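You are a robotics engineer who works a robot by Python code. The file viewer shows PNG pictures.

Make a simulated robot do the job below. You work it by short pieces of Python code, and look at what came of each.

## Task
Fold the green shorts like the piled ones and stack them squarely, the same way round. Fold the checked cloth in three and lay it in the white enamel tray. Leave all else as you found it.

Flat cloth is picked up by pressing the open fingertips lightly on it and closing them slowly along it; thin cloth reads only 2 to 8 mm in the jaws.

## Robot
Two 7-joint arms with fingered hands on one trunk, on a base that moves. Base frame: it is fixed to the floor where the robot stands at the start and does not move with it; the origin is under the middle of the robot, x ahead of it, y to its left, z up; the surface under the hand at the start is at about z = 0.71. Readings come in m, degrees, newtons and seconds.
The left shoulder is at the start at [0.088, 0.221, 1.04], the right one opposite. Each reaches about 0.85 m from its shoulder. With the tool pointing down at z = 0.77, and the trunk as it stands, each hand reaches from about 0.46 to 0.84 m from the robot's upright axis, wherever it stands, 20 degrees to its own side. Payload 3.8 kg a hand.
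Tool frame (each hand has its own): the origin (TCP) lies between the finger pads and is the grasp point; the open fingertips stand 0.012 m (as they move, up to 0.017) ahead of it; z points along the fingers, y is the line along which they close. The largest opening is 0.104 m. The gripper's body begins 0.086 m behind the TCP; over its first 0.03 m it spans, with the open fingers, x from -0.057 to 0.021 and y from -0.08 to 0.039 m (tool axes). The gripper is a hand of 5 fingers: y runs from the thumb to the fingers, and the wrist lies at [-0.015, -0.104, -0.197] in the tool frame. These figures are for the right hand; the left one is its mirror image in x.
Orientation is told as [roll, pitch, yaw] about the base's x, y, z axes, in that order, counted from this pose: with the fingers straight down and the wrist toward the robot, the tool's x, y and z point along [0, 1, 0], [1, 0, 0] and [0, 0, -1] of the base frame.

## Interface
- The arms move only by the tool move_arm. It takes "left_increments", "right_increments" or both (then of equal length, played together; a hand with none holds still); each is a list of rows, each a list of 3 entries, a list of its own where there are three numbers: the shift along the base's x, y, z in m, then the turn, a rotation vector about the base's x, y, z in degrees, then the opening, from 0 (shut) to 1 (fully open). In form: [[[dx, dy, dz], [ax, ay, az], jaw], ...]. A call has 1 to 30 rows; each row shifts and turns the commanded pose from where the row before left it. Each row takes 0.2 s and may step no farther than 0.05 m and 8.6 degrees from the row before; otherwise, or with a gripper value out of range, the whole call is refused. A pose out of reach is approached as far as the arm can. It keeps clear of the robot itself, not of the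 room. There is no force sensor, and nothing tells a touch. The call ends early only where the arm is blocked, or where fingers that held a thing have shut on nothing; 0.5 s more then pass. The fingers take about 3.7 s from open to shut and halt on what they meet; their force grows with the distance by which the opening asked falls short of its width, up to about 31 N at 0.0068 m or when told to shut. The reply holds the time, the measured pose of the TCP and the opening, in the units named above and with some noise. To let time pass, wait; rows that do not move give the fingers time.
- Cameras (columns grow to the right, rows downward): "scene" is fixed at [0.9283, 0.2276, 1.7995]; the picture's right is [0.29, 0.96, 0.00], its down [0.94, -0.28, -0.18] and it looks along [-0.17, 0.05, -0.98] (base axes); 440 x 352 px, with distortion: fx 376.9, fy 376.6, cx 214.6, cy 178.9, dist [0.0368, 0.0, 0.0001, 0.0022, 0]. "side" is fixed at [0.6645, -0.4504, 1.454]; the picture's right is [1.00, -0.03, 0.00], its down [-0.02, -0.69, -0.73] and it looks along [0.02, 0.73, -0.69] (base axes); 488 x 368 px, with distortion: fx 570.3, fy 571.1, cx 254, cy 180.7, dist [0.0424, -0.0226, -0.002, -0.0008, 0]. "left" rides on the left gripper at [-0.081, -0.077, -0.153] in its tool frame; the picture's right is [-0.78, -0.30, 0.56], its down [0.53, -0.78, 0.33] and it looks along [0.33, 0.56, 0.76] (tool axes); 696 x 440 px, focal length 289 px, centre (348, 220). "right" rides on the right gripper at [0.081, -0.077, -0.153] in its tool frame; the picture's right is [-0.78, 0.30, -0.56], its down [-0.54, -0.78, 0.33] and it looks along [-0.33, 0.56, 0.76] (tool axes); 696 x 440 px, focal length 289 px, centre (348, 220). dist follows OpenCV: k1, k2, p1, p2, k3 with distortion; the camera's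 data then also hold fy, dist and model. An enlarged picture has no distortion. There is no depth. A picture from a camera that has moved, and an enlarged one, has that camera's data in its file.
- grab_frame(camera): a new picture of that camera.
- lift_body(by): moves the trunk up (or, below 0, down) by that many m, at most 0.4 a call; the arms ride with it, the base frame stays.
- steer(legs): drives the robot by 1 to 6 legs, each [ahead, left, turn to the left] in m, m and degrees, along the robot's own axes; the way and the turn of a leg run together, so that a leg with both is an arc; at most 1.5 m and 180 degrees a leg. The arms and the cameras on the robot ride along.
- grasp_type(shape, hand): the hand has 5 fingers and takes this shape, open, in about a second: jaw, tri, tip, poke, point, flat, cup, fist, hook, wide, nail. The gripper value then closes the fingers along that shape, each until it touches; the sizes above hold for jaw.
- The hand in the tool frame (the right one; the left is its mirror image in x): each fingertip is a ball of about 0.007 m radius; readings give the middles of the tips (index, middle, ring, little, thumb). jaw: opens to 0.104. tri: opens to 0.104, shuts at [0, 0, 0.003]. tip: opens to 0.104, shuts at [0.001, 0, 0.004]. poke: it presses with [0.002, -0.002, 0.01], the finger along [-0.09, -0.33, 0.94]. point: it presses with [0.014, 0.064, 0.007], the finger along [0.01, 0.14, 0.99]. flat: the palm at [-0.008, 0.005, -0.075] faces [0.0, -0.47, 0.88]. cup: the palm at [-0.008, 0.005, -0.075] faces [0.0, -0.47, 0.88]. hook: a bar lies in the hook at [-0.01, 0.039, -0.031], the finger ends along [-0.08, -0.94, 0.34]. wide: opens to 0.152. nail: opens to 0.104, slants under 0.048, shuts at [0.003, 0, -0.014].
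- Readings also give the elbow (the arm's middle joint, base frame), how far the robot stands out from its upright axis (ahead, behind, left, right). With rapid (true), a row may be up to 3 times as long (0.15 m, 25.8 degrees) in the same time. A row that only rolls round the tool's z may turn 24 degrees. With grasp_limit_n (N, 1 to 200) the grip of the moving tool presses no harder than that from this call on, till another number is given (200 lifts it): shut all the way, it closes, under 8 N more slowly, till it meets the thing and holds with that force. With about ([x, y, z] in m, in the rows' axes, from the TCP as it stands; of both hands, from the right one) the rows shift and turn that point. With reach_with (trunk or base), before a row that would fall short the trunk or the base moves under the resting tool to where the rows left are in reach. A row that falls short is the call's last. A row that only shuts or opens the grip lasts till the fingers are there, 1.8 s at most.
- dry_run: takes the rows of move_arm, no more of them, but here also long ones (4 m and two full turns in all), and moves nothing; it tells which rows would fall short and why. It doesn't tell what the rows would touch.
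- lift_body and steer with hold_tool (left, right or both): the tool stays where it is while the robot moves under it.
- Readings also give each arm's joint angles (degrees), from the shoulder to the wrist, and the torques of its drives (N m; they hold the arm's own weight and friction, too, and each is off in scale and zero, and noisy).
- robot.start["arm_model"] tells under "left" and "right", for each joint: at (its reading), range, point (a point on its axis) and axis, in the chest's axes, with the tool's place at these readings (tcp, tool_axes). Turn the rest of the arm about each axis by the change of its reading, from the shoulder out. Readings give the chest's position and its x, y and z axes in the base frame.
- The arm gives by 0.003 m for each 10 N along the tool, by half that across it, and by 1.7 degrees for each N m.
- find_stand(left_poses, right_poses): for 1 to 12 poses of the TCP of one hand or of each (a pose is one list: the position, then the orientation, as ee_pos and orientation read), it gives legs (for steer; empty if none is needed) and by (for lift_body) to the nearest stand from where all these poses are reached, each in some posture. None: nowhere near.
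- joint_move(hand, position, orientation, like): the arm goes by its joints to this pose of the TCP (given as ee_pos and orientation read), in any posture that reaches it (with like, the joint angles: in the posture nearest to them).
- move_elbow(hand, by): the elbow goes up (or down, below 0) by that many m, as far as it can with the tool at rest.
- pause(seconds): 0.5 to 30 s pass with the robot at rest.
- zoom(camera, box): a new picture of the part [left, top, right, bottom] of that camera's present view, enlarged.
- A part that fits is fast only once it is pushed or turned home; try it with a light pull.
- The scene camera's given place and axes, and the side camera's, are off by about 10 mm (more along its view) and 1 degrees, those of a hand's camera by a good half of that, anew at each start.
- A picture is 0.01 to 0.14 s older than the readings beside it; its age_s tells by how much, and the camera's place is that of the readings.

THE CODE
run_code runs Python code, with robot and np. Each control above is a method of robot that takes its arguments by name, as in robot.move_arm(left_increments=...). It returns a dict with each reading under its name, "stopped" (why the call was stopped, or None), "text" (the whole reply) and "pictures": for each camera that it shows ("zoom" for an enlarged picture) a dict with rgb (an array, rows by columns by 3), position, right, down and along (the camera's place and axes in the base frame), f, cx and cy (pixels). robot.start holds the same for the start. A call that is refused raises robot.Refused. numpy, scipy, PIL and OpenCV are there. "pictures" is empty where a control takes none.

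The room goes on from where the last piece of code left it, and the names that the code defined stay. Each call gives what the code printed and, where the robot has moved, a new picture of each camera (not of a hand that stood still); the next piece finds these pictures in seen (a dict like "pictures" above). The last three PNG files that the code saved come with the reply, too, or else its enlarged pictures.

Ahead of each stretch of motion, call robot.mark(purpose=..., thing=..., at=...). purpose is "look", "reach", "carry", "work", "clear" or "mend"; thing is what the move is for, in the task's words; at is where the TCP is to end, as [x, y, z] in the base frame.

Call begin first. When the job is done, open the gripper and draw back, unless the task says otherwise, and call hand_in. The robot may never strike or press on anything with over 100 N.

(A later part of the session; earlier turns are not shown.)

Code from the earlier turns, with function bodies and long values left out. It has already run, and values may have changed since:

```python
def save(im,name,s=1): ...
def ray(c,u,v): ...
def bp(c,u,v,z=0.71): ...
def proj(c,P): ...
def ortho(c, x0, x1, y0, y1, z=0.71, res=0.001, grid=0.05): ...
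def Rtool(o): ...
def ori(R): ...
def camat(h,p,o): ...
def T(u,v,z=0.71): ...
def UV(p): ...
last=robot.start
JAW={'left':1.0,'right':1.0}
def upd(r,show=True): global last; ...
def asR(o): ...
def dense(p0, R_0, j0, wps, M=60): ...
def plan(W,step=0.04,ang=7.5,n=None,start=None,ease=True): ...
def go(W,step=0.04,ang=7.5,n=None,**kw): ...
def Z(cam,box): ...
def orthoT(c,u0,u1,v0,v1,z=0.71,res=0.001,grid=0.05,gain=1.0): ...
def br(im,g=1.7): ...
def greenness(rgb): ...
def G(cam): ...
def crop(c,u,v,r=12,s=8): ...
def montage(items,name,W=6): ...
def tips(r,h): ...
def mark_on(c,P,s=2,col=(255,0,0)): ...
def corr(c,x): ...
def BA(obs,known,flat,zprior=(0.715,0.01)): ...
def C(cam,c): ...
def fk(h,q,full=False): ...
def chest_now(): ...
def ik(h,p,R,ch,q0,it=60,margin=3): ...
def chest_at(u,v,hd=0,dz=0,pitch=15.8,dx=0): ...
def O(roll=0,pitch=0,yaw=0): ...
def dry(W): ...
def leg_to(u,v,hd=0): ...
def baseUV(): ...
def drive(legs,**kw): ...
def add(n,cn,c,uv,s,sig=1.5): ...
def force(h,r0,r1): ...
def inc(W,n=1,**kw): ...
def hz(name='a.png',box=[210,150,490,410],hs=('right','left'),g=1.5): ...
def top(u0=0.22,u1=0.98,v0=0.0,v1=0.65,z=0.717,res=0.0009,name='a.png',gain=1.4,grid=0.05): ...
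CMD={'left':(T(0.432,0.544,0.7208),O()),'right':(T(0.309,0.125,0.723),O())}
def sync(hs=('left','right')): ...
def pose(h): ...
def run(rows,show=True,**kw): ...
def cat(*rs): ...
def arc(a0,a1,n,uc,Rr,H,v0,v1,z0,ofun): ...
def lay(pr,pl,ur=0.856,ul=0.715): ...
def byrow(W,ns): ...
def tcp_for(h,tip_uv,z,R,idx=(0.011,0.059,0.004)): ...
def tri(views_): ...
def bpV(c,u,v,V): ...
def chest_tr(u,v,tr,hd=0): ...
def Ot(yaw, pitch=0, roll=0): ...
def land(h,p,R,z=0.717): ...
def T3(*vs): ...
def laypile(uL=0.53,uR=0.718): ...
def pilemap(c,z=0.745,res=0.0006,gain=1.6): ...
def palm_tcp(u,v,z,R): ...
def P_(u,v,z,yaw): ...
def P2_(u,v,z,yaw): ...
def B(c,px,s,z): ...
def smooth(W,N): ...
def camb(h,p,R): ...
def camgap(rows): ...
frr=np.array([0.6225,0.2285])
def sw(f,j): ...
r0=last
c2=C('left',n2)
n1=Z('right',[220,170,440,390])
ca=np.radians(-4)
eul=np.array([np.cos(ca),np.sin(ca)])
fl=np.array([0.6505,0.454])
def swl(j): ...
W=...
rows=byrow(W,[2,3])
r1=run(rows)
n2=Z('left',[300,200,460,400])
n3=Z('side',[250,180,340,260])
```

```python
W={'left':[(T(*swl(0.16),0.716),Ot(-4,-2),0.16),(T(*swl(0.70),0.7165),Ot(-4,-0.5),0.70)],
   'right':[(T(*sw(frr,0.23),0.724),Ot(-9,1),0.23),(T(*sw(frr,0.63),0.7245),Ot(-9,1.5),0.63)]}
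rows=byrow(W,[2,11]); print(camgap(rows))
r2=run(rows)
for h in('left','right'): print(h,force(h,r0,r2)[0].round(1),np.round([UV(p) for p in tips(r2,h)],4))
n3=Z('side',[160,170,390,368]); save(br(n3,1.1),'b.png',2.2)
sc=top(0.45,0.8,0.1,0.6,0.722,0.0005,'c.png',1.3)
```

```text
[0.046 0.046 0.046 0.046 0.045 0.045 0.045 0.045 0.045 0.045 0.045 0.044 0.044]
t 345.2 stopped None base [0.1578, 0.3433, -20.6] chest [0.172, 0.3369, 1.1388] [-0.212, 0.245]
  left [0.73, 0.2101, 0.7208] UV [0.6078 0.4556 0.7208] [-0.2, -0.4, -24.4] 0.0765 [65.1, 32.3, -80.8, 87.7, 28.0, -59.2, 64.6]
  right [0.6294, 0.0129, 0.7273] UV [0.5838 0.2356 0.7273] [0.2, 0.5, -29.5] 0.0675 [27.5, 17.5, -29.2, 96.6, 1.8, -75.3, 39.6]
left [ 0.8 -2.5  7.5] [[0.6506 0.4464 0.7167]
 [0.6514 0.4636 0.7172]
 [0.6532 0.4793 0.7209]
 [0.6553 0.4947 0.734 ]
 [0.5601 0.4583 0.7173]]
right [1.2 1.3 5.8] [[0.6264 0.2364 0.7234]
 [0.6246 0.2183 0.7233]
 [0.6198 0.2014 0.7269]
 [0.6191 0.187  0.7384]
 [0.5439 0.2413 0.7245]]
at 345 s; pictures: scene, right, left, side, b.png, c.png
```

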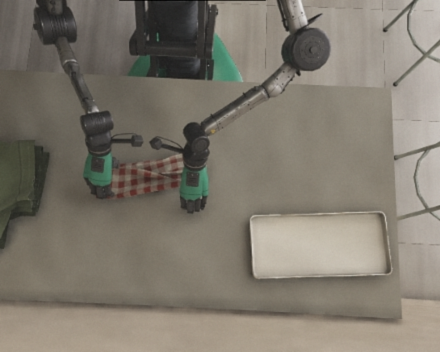

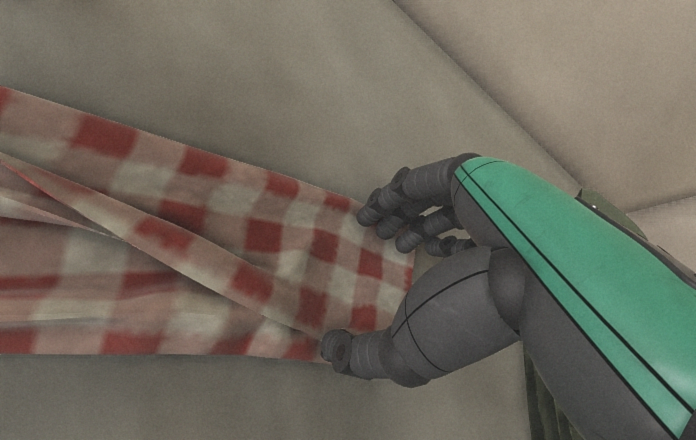

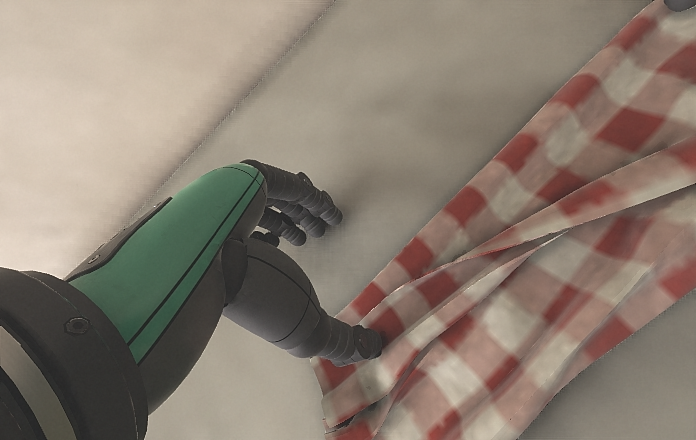

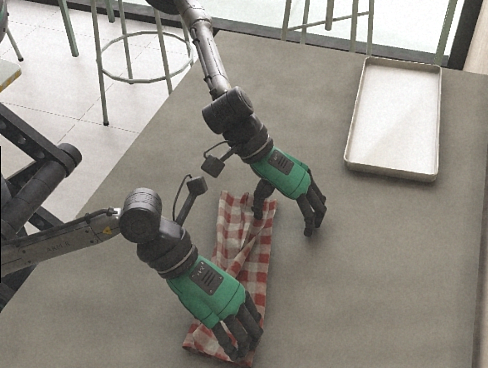

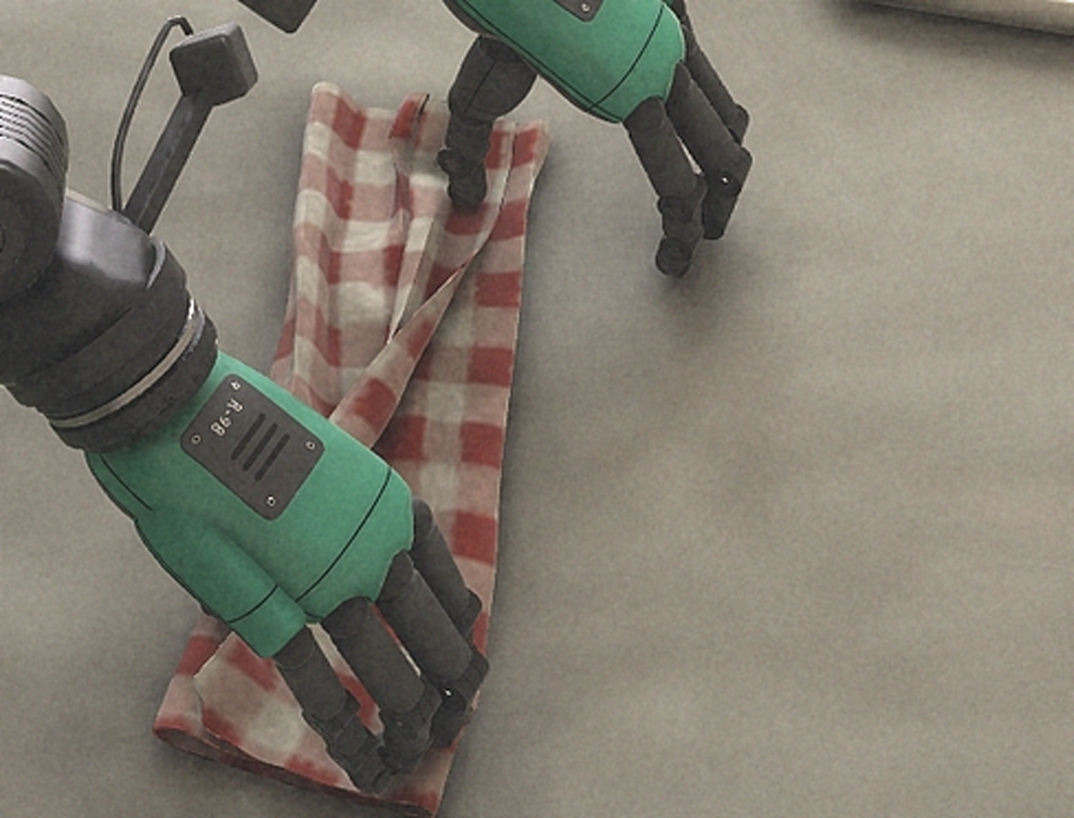

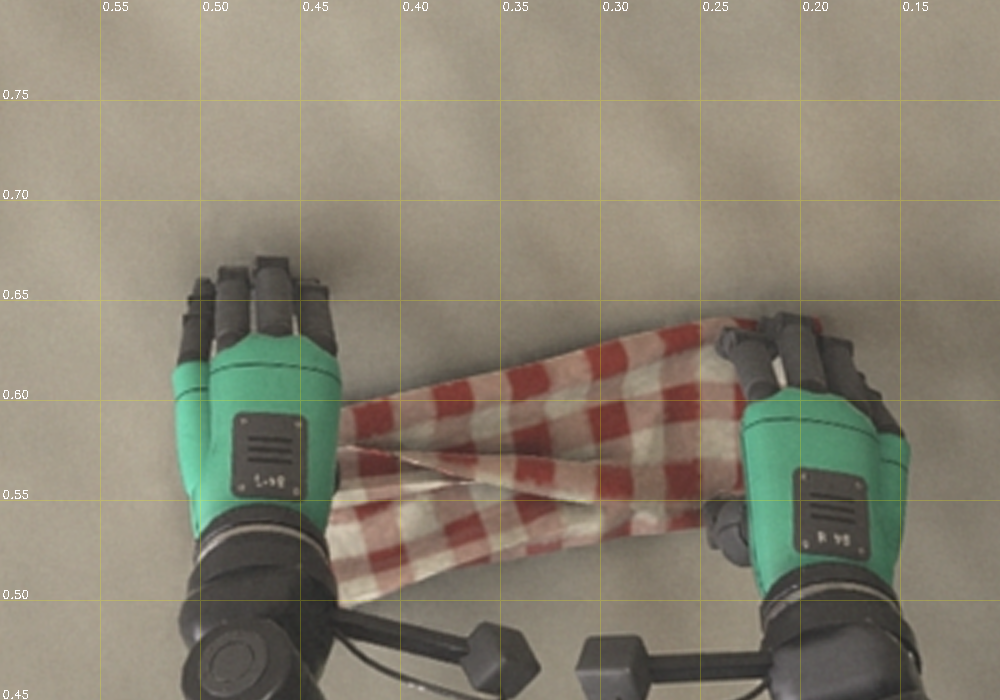

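```python
def tcp_th(u,v,z,R,j):  # TCP for a wanted thumb tip centre
    return T(u,v,z)-R@np.array([0,-(0.008+0.052*j),0.003])
RL=Ot(-40,-14)
p1=tcp_th(0.588,0.395,0.765,RL,0.5)
robot.mark(purpose='mend',thing='checked cloth',at=p1.tolist())
W={'left':[(T(0.608,0.457,0.752),Ot(-8,-3),0.68),(T(0.61,0.43,0.775),Ot(-25,-9),0.58),(p1,RL,0.5)]}
rows=byrow(W,[2,3,3]); d=robot.dry_run(**rows)['text']; print(d[:60],camgap(rows))
if 'every row' in d and camgap(rows).min()>0.04:
    r1=run(rows)
    n3=Z('side',[180,170,330,320]); save(br(n3,1.1),'b.png',2.2)
    n2=Z('left',[250,150,560,440]); save(br(n2,1.2),'a.png',1.5)
    sc=top(0.45,0.7,0.15,0.55,0.722,0.0004,'c.png',1.3)
```

```text
every row is in reach
left fingertips at the last pose, as n [0.047 0.056 0.065 0.074 0.084 0.083 0.082 0.08 ]
t 348.2 stopped None base [0.1578, 0.3434, -20.6] chest [0.1731, 0.3368, 1.1379] [-0.212, 0.245]
  left [0.7047, 0.1326, 0.7761] UV [0.6117 0.3742 0.7761] [0.2, -14.2, -60.8] 0.0525 [72.5, 34.4, -86.8, 90.6, 40.3, -31.7, 35.2]
  right [0.6304, 0.0117, 0.7272] UV [0.5852 0.2348 0.7272] [0.2, 0.5, -29.7] 0.0527 [27.6, 17.5, -29.1, 96.7, 1.7, -75.5, 39.7]
at 348 s; pictures: scene, right, left, side, b.png, a.png, c.png
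```

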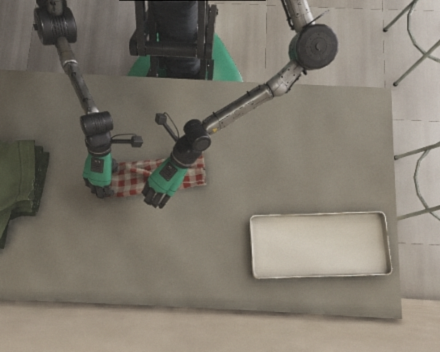

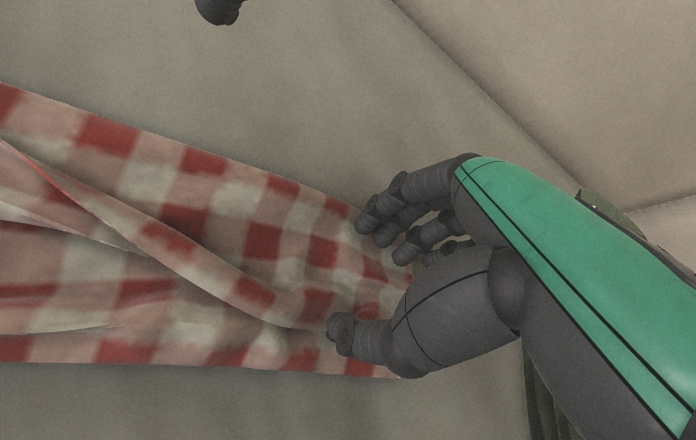

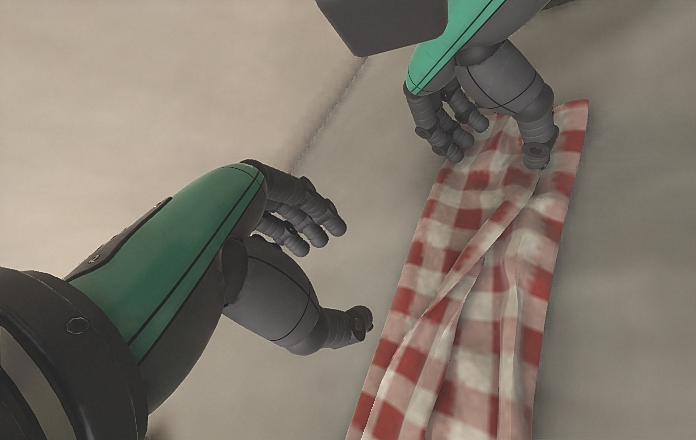

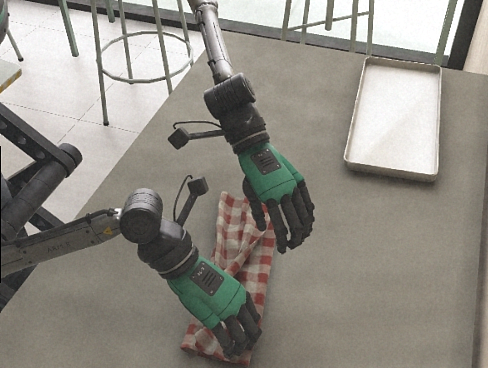

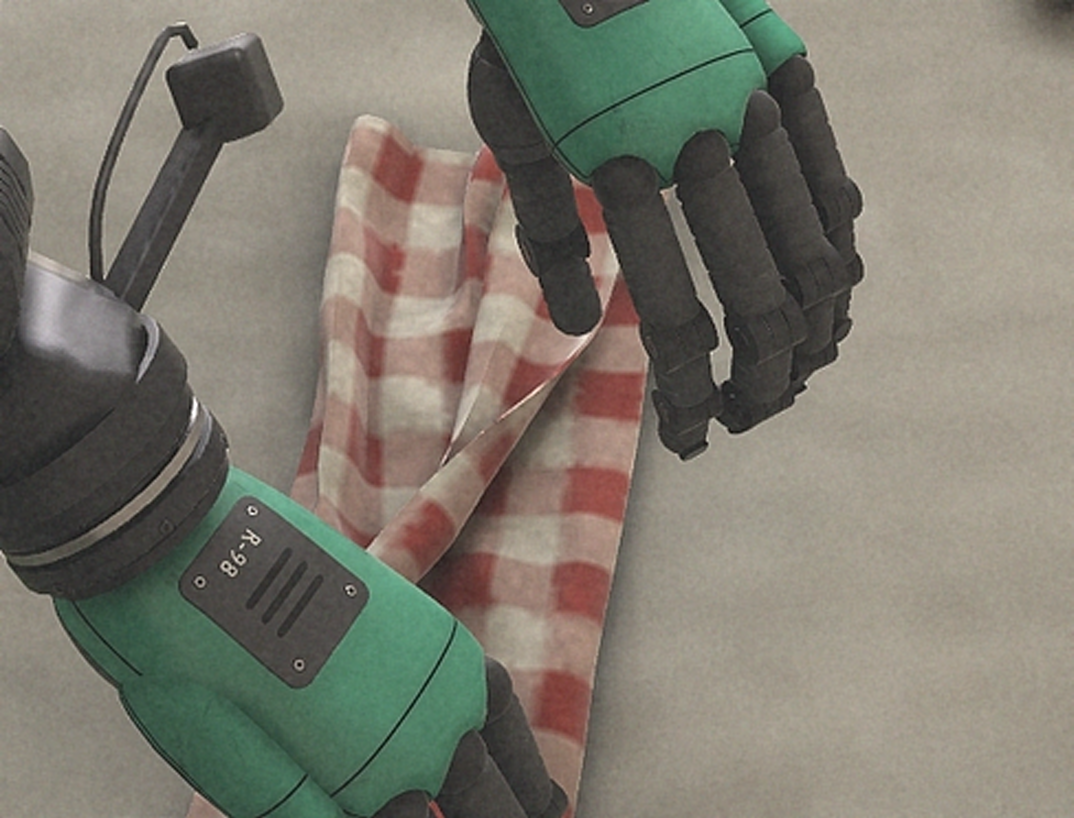

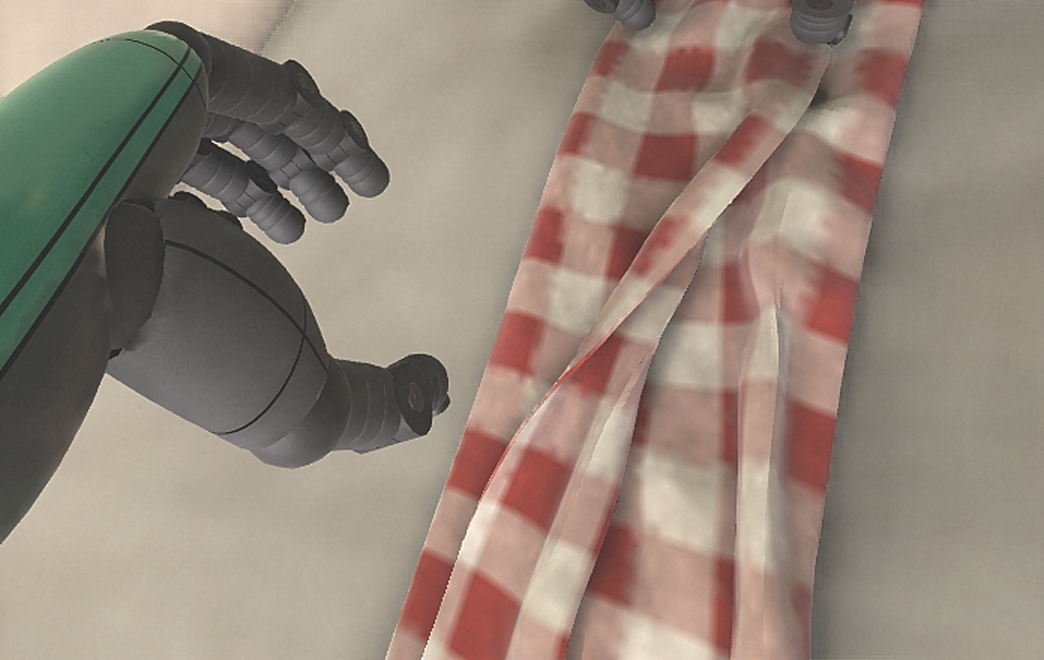

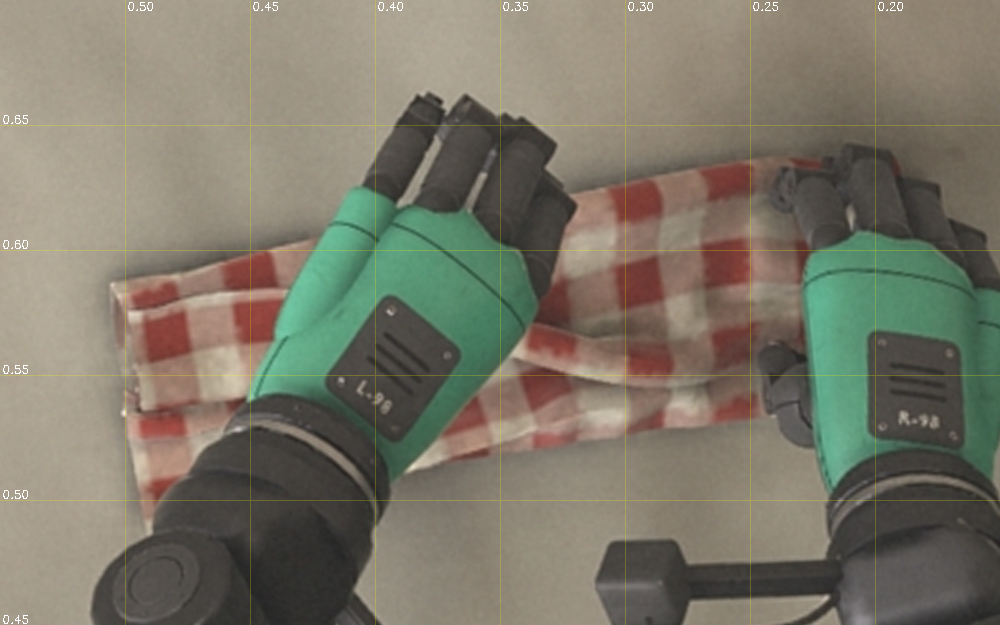

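```python
c2=C('left',n2); c3=C('side',n3)
def curve3(cA,pa,sA,cB,pb,sB):
    pb=np.array(pb,float); t=np.linspace(0,len(pb)-1,200); P=np.c_[np.interp(t,np.arange(len(pb)),pb[:,0]),np.interp(t,np.arange(len(pb)),pb[:,1])]
    for a in pa:
        best=min((T3((cA,a,sA),(cB,b,sB)) for b in P),key=lambda o:np.abs(o[1]).sum())
        print(a,best[0].round(4),np.abs(best[1]).sum().round(1))
curve3(c2,[(690,255),(640,300),(598,348),(560,385),(520,428),(490,480),(465,540)],1.5,c3,[(368,548),(440,468),(500,418),(550,378),(590,335),(610,295),(620,262)],2.2)
print('apex',[B(c2,p,1.5,0.727) for p in[(700,260),(655,345),(622,480),(590,590),(570,650)]])
print('far crease',[B(c2,p,1.5,0.722) for p in[(540,200),(480,390),(430,530),(390,650)]])
print('near crease',[B(c2,p,1.5,0.718) for p in[(860,270),(835,430),(815,640)]])
```

```text
(690, 255) [0.5536 0.3275 0.735 ] 0.6
(640, 300) [0.5596 0.3448 0.7376] 1.1
(598, 348) [0.5648 0.3611 0.7366] 0.5
(560, 385) [0.5705 0.3748 0.7361] 0.1
(520, 428) [0.5766 0.3904 0.7346] 0.3
(490, 480) [0.5806 0.4071 0.7301] 0.5
(465, 540) [0.5829 0.4252 0.7241] 0.3
apex [array([0.5543, 0.3254, 0.727 ]), array([0.5557, 0.3526, 0.727 ]), array([0.5489, 0.3879, 0.727 ]), array([0.5451, 0.414 , 0.727 ]), array([0.5437, 0.4275, 0.727 ])]
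far crease [array([0.6181, 0.3192, 0.722 ]), array([0.6034, 0.3875, 0.722 ]), array([0.5962, 0.4303, 0.722 ]), array([0.59  , 0.4619, 0.722 ])]
near crease [array([0.5208, 0.3127, 0.718 ]), array([0.5137, 0.3529, 0.718 ]), array([0.504, 0.395, 0.718])]
at 348 s; pictures: none, as the robot has not moved
```

```python
RL=Ot(-40,-14); RL2=Ot(-30,-12)
pts=[(0.590,0.374,0.740,RL,0.5),(0.585,0.374,0.7245,RL,0.5),(0.550,0.382,0.7245,RL,0.5),(0.535,0.42,0.725,RL,0.5),(0.524,0.46,0.726,RL2,0.5),(0.515,0.505,0.728,RL2,0.5)]
pr,Rr=CMD['right']
W={'left':[(tcp_th(u,v,z,R,j),R,j) for u,v,z,R,j in pts],'right':[(pr,Rr,0.55)]*len(pts)}
robot.mark(purpose='work',thing='checked cloth',at=W['left'][-1][0].tolist())
JAW['right']=0.52
rows=byrow(W,[2,1,3,3,3,3]); d=robot.dry_run(**rows)['text']; print(d[:60],camgap(rows))
if 'every row' in d and camgap(rows).min()>0.04:
    r1=run(rows)
    n3=Z('side',[160,160,340,368]); save(br(n3,1.1),'b.png',2.2)
    sc=top(0.42,0.7,0.15,0.58,0.722,0.0004,'c.png',1.3)
```

```text
every row is in reach
left fingertips at the last pose, as n [0.069 0.061 0.068 0.079 0.09  0.102 0.112 0.123 0.134 0.138 0.142 0.145 0.158 0.17  0.184]
t 351.7 stopped None base [0.1578, 0.3434, -20.6] chest [0.1729, 0.3371, 1.1384] [-0.212, 0.245]
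  left [0.6798, 0.2646, 0.738] UV [0.5415 0.4888 0.738 ] [0.0, -12.1, -50.9] 0.0525 [57.5, 54.8, -80.0, 108.8, 23.4, -34.3, 48.6]
  right [0.6303, 0.0119, 0.7271] UV [0.585  0.2349 0.7271] [0.1, 0.5, -29.7] 0.057 [27.6, 17.5, -29.1, 96.5, 1.7, -75.4, 39.6]
at 352 s; pictures: scene, right, left, side, b.png, c.png
```

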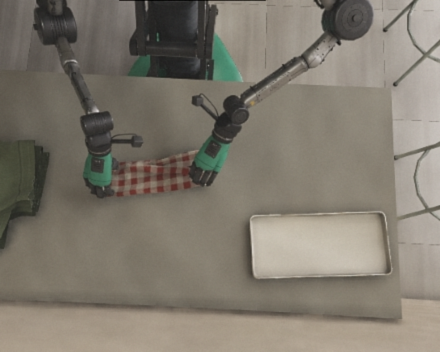

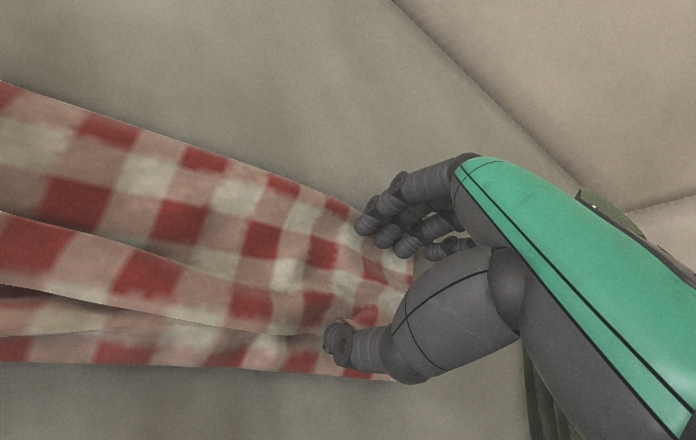

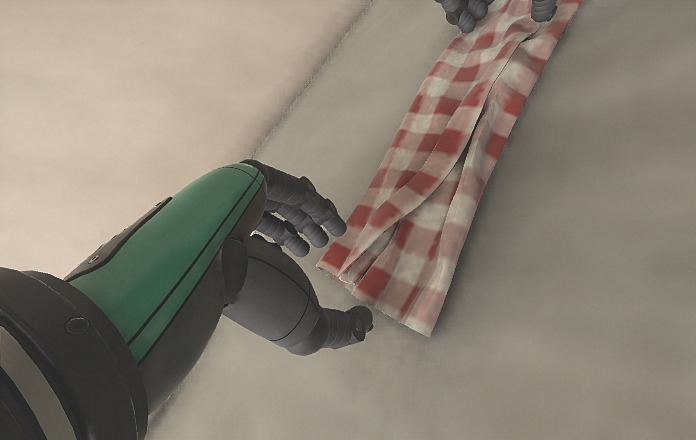

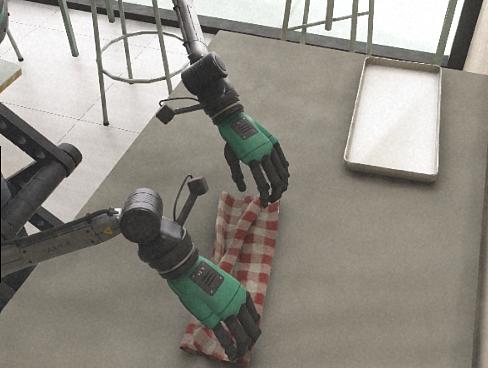

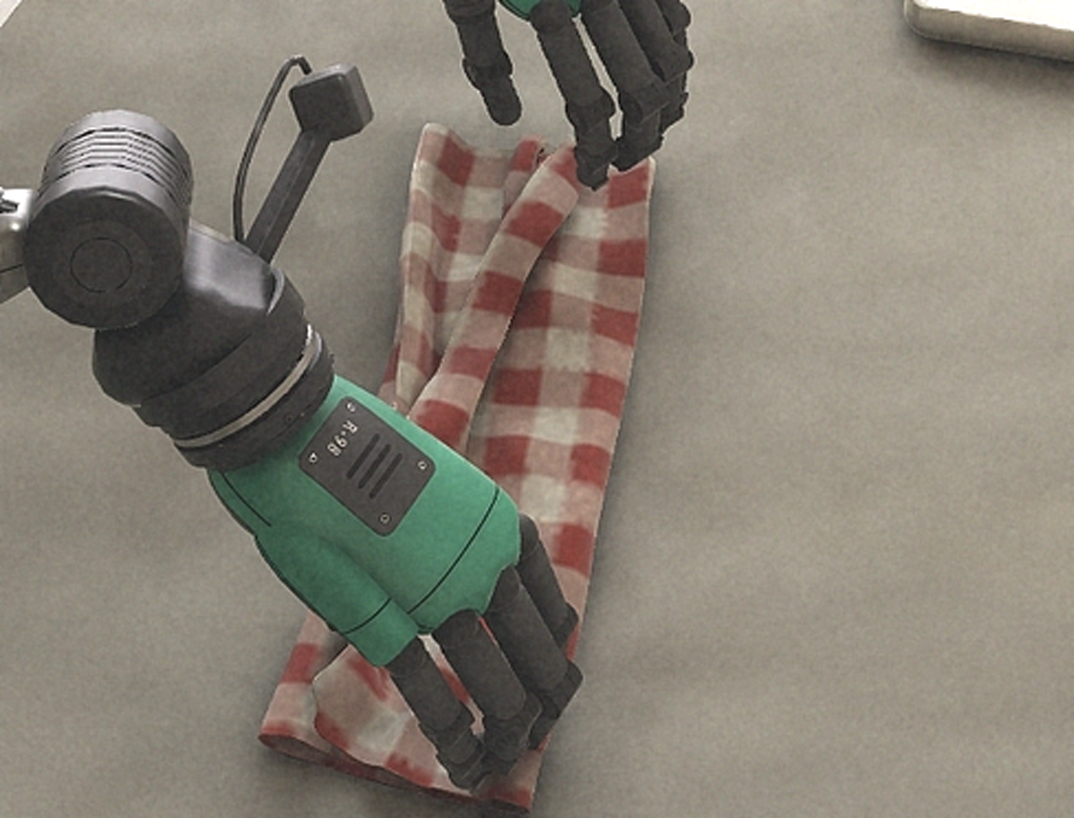

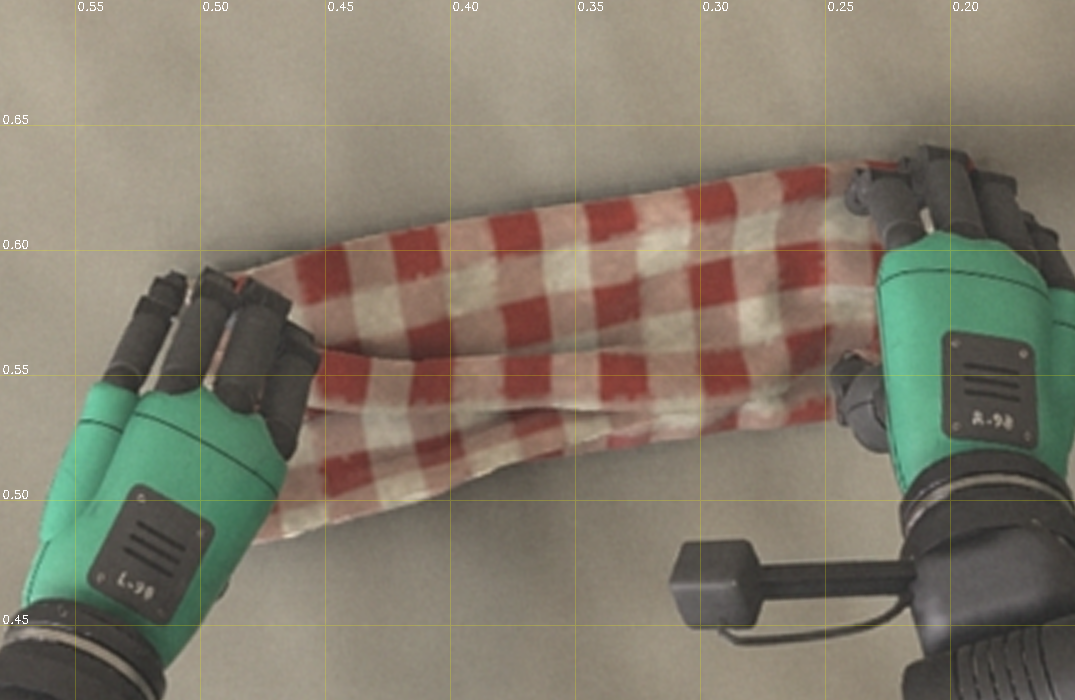

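```python
n2=Z('left',[290,100,540,350]); save(br(n2,1.2),'a.png',1.7)
n3=Z('side',[205,180,295,290]); save(br(n3,1.1),'b.png',2.2)
n1=Z('right',[0,60,440,400]); save(br(n1,1.4),'c.png',1.5)
```

```text
at 352 s; pictures: a.png, b.png, c.png
```

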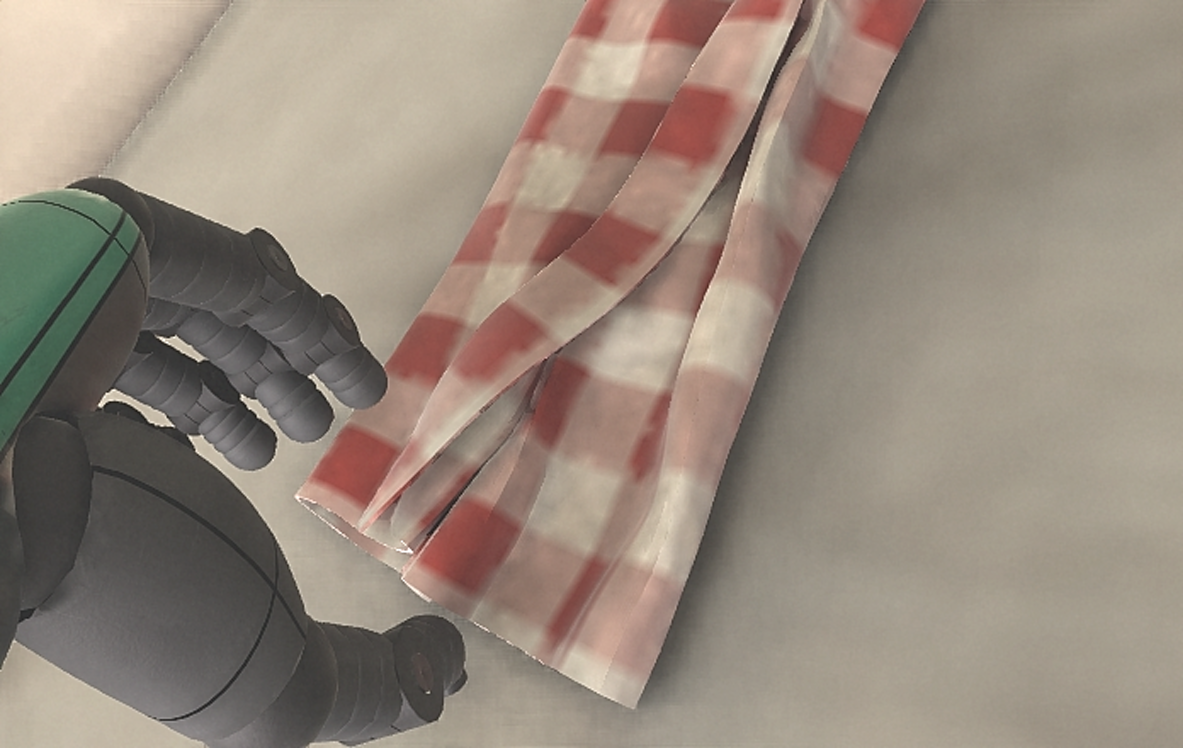

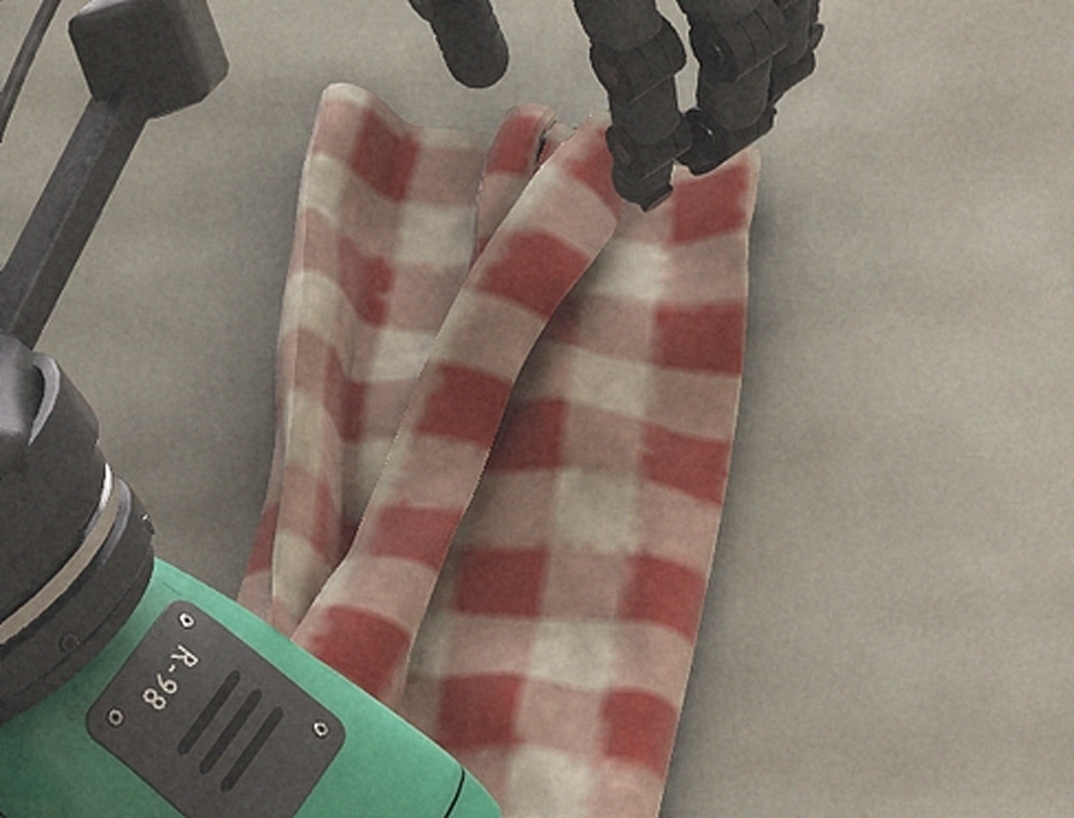

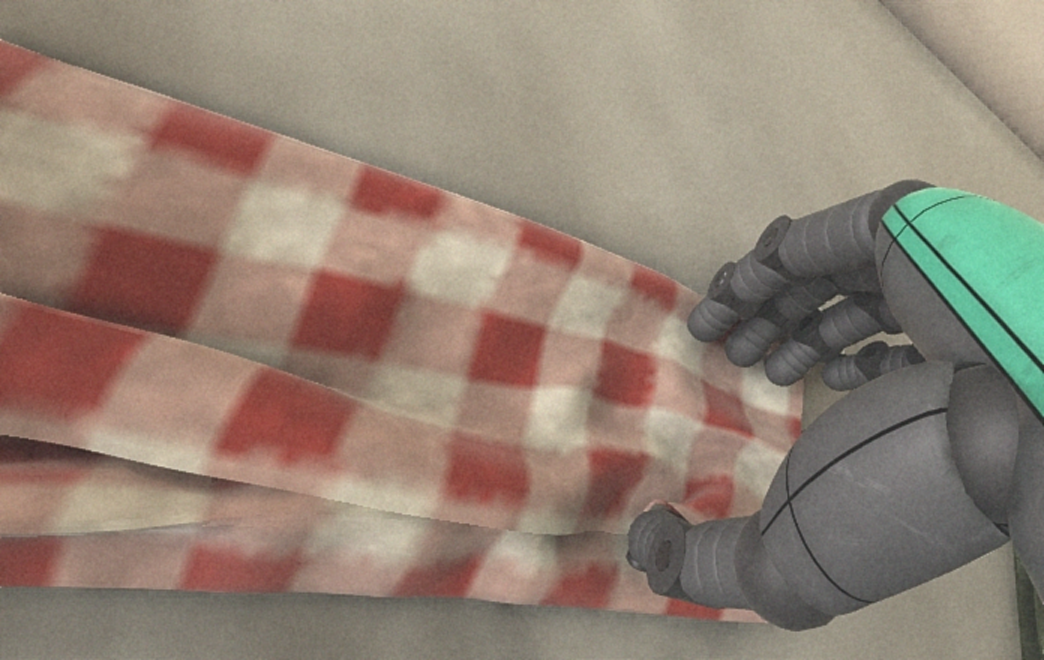

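```python
c2=C('left',n2); c3=C('side',n3)
print('crest'); curve3(c2,[(690,75),(640,155),(580,235),(500,305),(450,365)],1.7,c3,[(405,690),(440,560),(485,455),(520,365),(565,290),(615,225)],2.2)
print('edge'); curve3(c2,[(770,70),(715,185),(640,280),(555,352),(450,440),(365,525)],1.7,c3,[(295,635),(355,540),(395,440),(435,345),(475,265),(545,165),(590,120)],2.2)
print('far crease',[B(c2,p,1.7,0.721) for p in[(296,497),(345,425),(420,315),(485,205)]])
print('near crease',[B(c2,p,1.7,0.724) for p in[(635,708),(690,560),(740,410),(790,280)]])
```

```text
crest
(690, 75) [0.5586 0.3538 0.7226] 0.1
(640, 155) [0.5565 0.3793 0.7226] 0.6
(580, 235) [0.5558 0.4054 0.7238] 0.1
(500, 305) [0.5579 0.4319 0.7299] 0.3
(450, 365) [0.5601 0.4508 0.7296] 0.6
edge
(770, 70) [0.5366 0.3513 0.7238] 0.7
(715, 185) [0.5351 0.3804 0.7177] 0.3
(640, 280) [0.5343 0.4102 0.7207] 0.2
(555, 352) [0.5361 0.436  0.7278] 0.8
(450, 440) [0.5413 0.4661 0.7334] 0.2
(365, 525) [0.5476 0.493  0.7333] 0.3
far crease [array([0.5885, 0.502 , 0.721 ]), array([0.5897, 0.4784, 0.721 ]), array([0.5917, 0.4414, 0.721 ]), array([0.5974, 0.4039, 0.721 ])]
near crease [array([0.4771, 0.4859, 0.724 ]), array([0.484 , 0.4592, 0.724 ]), array([0.4928, 0.43  , 0.724 ]), array([0.5   , 0.4014, 0.724 ])]
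at 352 s; pictures: none, as the robot has not moved
```

```python
ca=np.radians(6); eul=np.array([np.cos(ca),np.sin(ca)])
fl=np.array([0.5755,0.467])
def swl(j): return fl-eul*(0.0075+0.052*j)
pr,Rr=CMD['right']
Wl=[(T(0.555,0.482,0.76),Ot(-18,-4),0.35),(T(0.583,0.468,0.748),Ot(2,6),0.09),(T(0.579,0.467,0.728),Ot(6,8),0.09),(T(*swl(0.09),0.7235),Ot(6,8),0.09),(T(*swl(0.09),0.7175),Ot(6,8),0.09)]
W={'left':Wl,'right':[(pr,Rr,0.55)]*len(Wl)}
robot.mark(purpose='work',thing='checked cloth',at=T(*swl(0.72),0.718).tolist())
r0=last
rows=byrow(W,[3,5,2,2,1]); d=robot.dry_run(**rows)['text']; print(d[:60],camgap(rows))
if 'every row' in d and camgap(rows).min()>0.04:
    r1=run(rows)
    print(force('left',r0,r1)[0].round(1),np.round([UV(p) for p in tips(r1,'left')],4))
    n2=Z('left',[280,180,500,420]); save(br(n2,1.2),'a.png',1.5)
    n3=Z('side',[205,180,295,290]); save(br(n3,1.1),'b.png',2)
```

```text
every row is in reach
left fingertips at the last pose, as n [0.164 0.146 0.128 0.11  0.093 0.077 0.063 0.054 0.048 0.043 0.041 0.04  0.039]
at 352 s; pictures: scene, side
```

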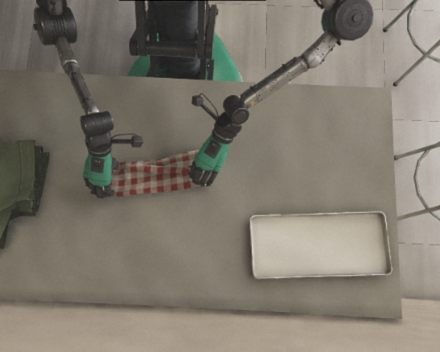

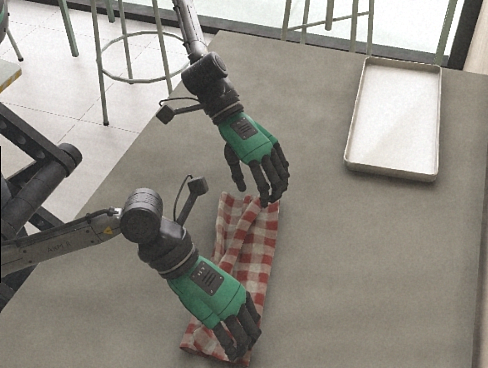

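```python
ca=np.radians(-3); eul=np.array([np.cos(ca),np.sin(ca)])
fl=np.array([0.575,0.466])
Wl=[(T(0.555,0.482,0.76),Ot(-20,-4),0.35),(T(0.583,0.467,0.748),Ot(-5,6),0.09),(T(0.579,0.466,0.728),Ot(-3,8),0.09),(T(*swl(0.09),0.7235),Ot(-3,8),0.09),(T(*swl(0.09),0.7175),Ot(-3,8),0.09)]
W={'left':Wl,'right':[(pr,Rr,0.55)]*len(Wl)}
r0=last
rows=byrow(W,[3,5,2,2,1]); d=robot.dry_run(**rows)['text']; print(d[:60],camgap(rows))
if 'every row' in d and camgap(rows).min()>0.04:
    r1=run(rows)
    print(force('left',r0,r1)[0].round(1),np.round([UV(p) for p in tips(r1,'left')],4))
    n2=Z('left',[280,180,500,420]); save(br(n2,1.2),'a.png',1.5)
    n3=Z('side',[205,180,295,290]); save(br(n3,1.1),'b.png',2)
```

```text
every row is in reach
left fingertips at the last pose, as n [0.166 0.148 0.132 0.116 0.101 0.086 0.072 0.061 0.055 0.05  0.051 0.054 0.053]
t 354.8 stopped None base [0.1578, 0.3434, -20.6] chest [0.1718, 0.3372, 1.1388] [-0.212, 0.245]
  left [0.6918, 0.2367, 0.7212] UV [0.5627 0.4669 0.7212] [0.0, 7.5, -23.7] 0.0105 [63.0, 35.8, -78.1, 94.2, 34.7, -66.4, 61.6]
  right [0.63, 0.0118, 0.7272] UV [0.5847 0.2347 0.7272] [0.1, 0.5, -29.7] 0.0575 [27.6, 17.5, -29.1, 96.4, 1.7, -75.3, 39.7]
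[ 3.2 -2.3  1.7] [[0.5733 0.4608 0.7174]
 [0.5732 0.4779 0.7169]
 [0.5763 0.4931 0.7199]
 [0.5798 0.5094 0.7311]
 [0.549  0.468  0.7195]]
at 355 s; pictures: scene, left, side, a.png, b.png
```

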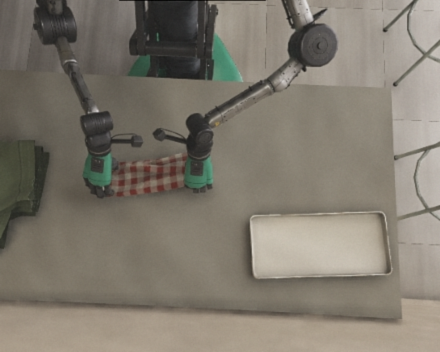

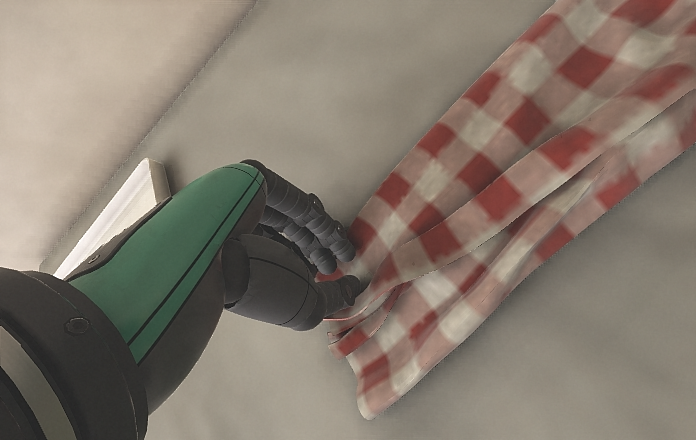

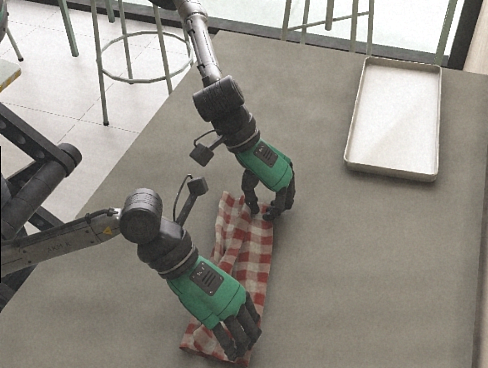

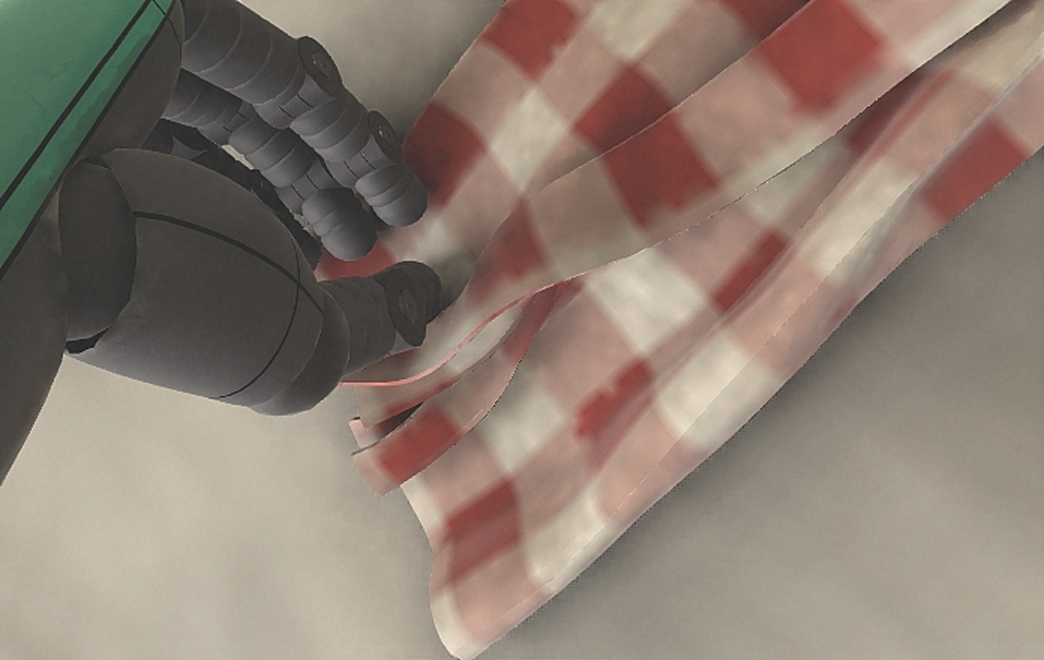

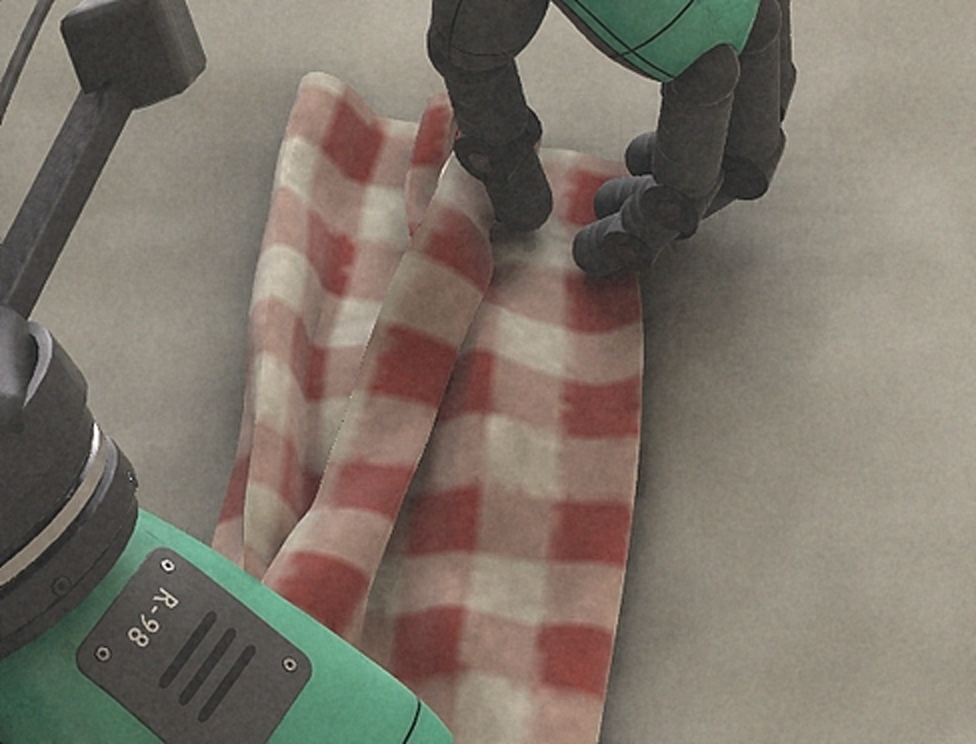

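```python
fl=np.array([0.5735,0.466])
Wl=[(T(*swl(0.09),0.7145),Ot(-3,10),0.09),(T(*swl(0.40),0.7155),Ot(-3,6),0.40),(T(*swl(0.70),0.716),Ot(-3,4),0.70)]
W={'left':Wl,'right':[(pr,Rr,0.55)]*len(Wl)}
rows=byrow(W,[1,6,6]); print(camgap(rows))
r2=run(rows)
print(force('left',r0,r2)[0].round(1),np.round([UV(p) for p in tips(r2,'left')],4))
n3=Z('side',[160,160,340,368]); save(br(n3,1.1),'b.png',2.2)
sc=top(0.42,0.7,0.15,0.58,0.722,0.0004,'c.png',1.3)
```

```text
[0.051 0.053 0.055 0.058 0.06  0.063 0.066 0.069 0.072 0.074 0.077 0.08  0.083]
t 357.9 stopped None base [0.1579, 0.3433, -20.6] chest [0.1718, 0.3371, 1.1391] [-0.212, 0.245]
  left [0.6622, 0.248, 0.7221] UV [0.531  0.467  0.7221] [-0.3, 2.7, -24.0] 0.0645 [60.1, 40.8, -80.1, 104.6, 25.7, -66.7, 69.6]
  right [0.6298, 0.0119, 0.7272] UV [0.5845 0.2348 0.7272] [0.1, 0.6, -29.7] 0.057 [27.6, 17.4, -29.1, 96.3, 1.7, -75.3, 39.7]
[ 4.7 -4.3  7.3] [[0.573  0.4585 0.7164]
 [0.5751 0.476  0.7177]
 [0.5736 0.4926 0.7191]
 [0.5756 0.5073 0.7323]
 [0.4998 0.4679 0.7208]]
at 359 s; pictures: scene, left, side, b.png, c.png
```

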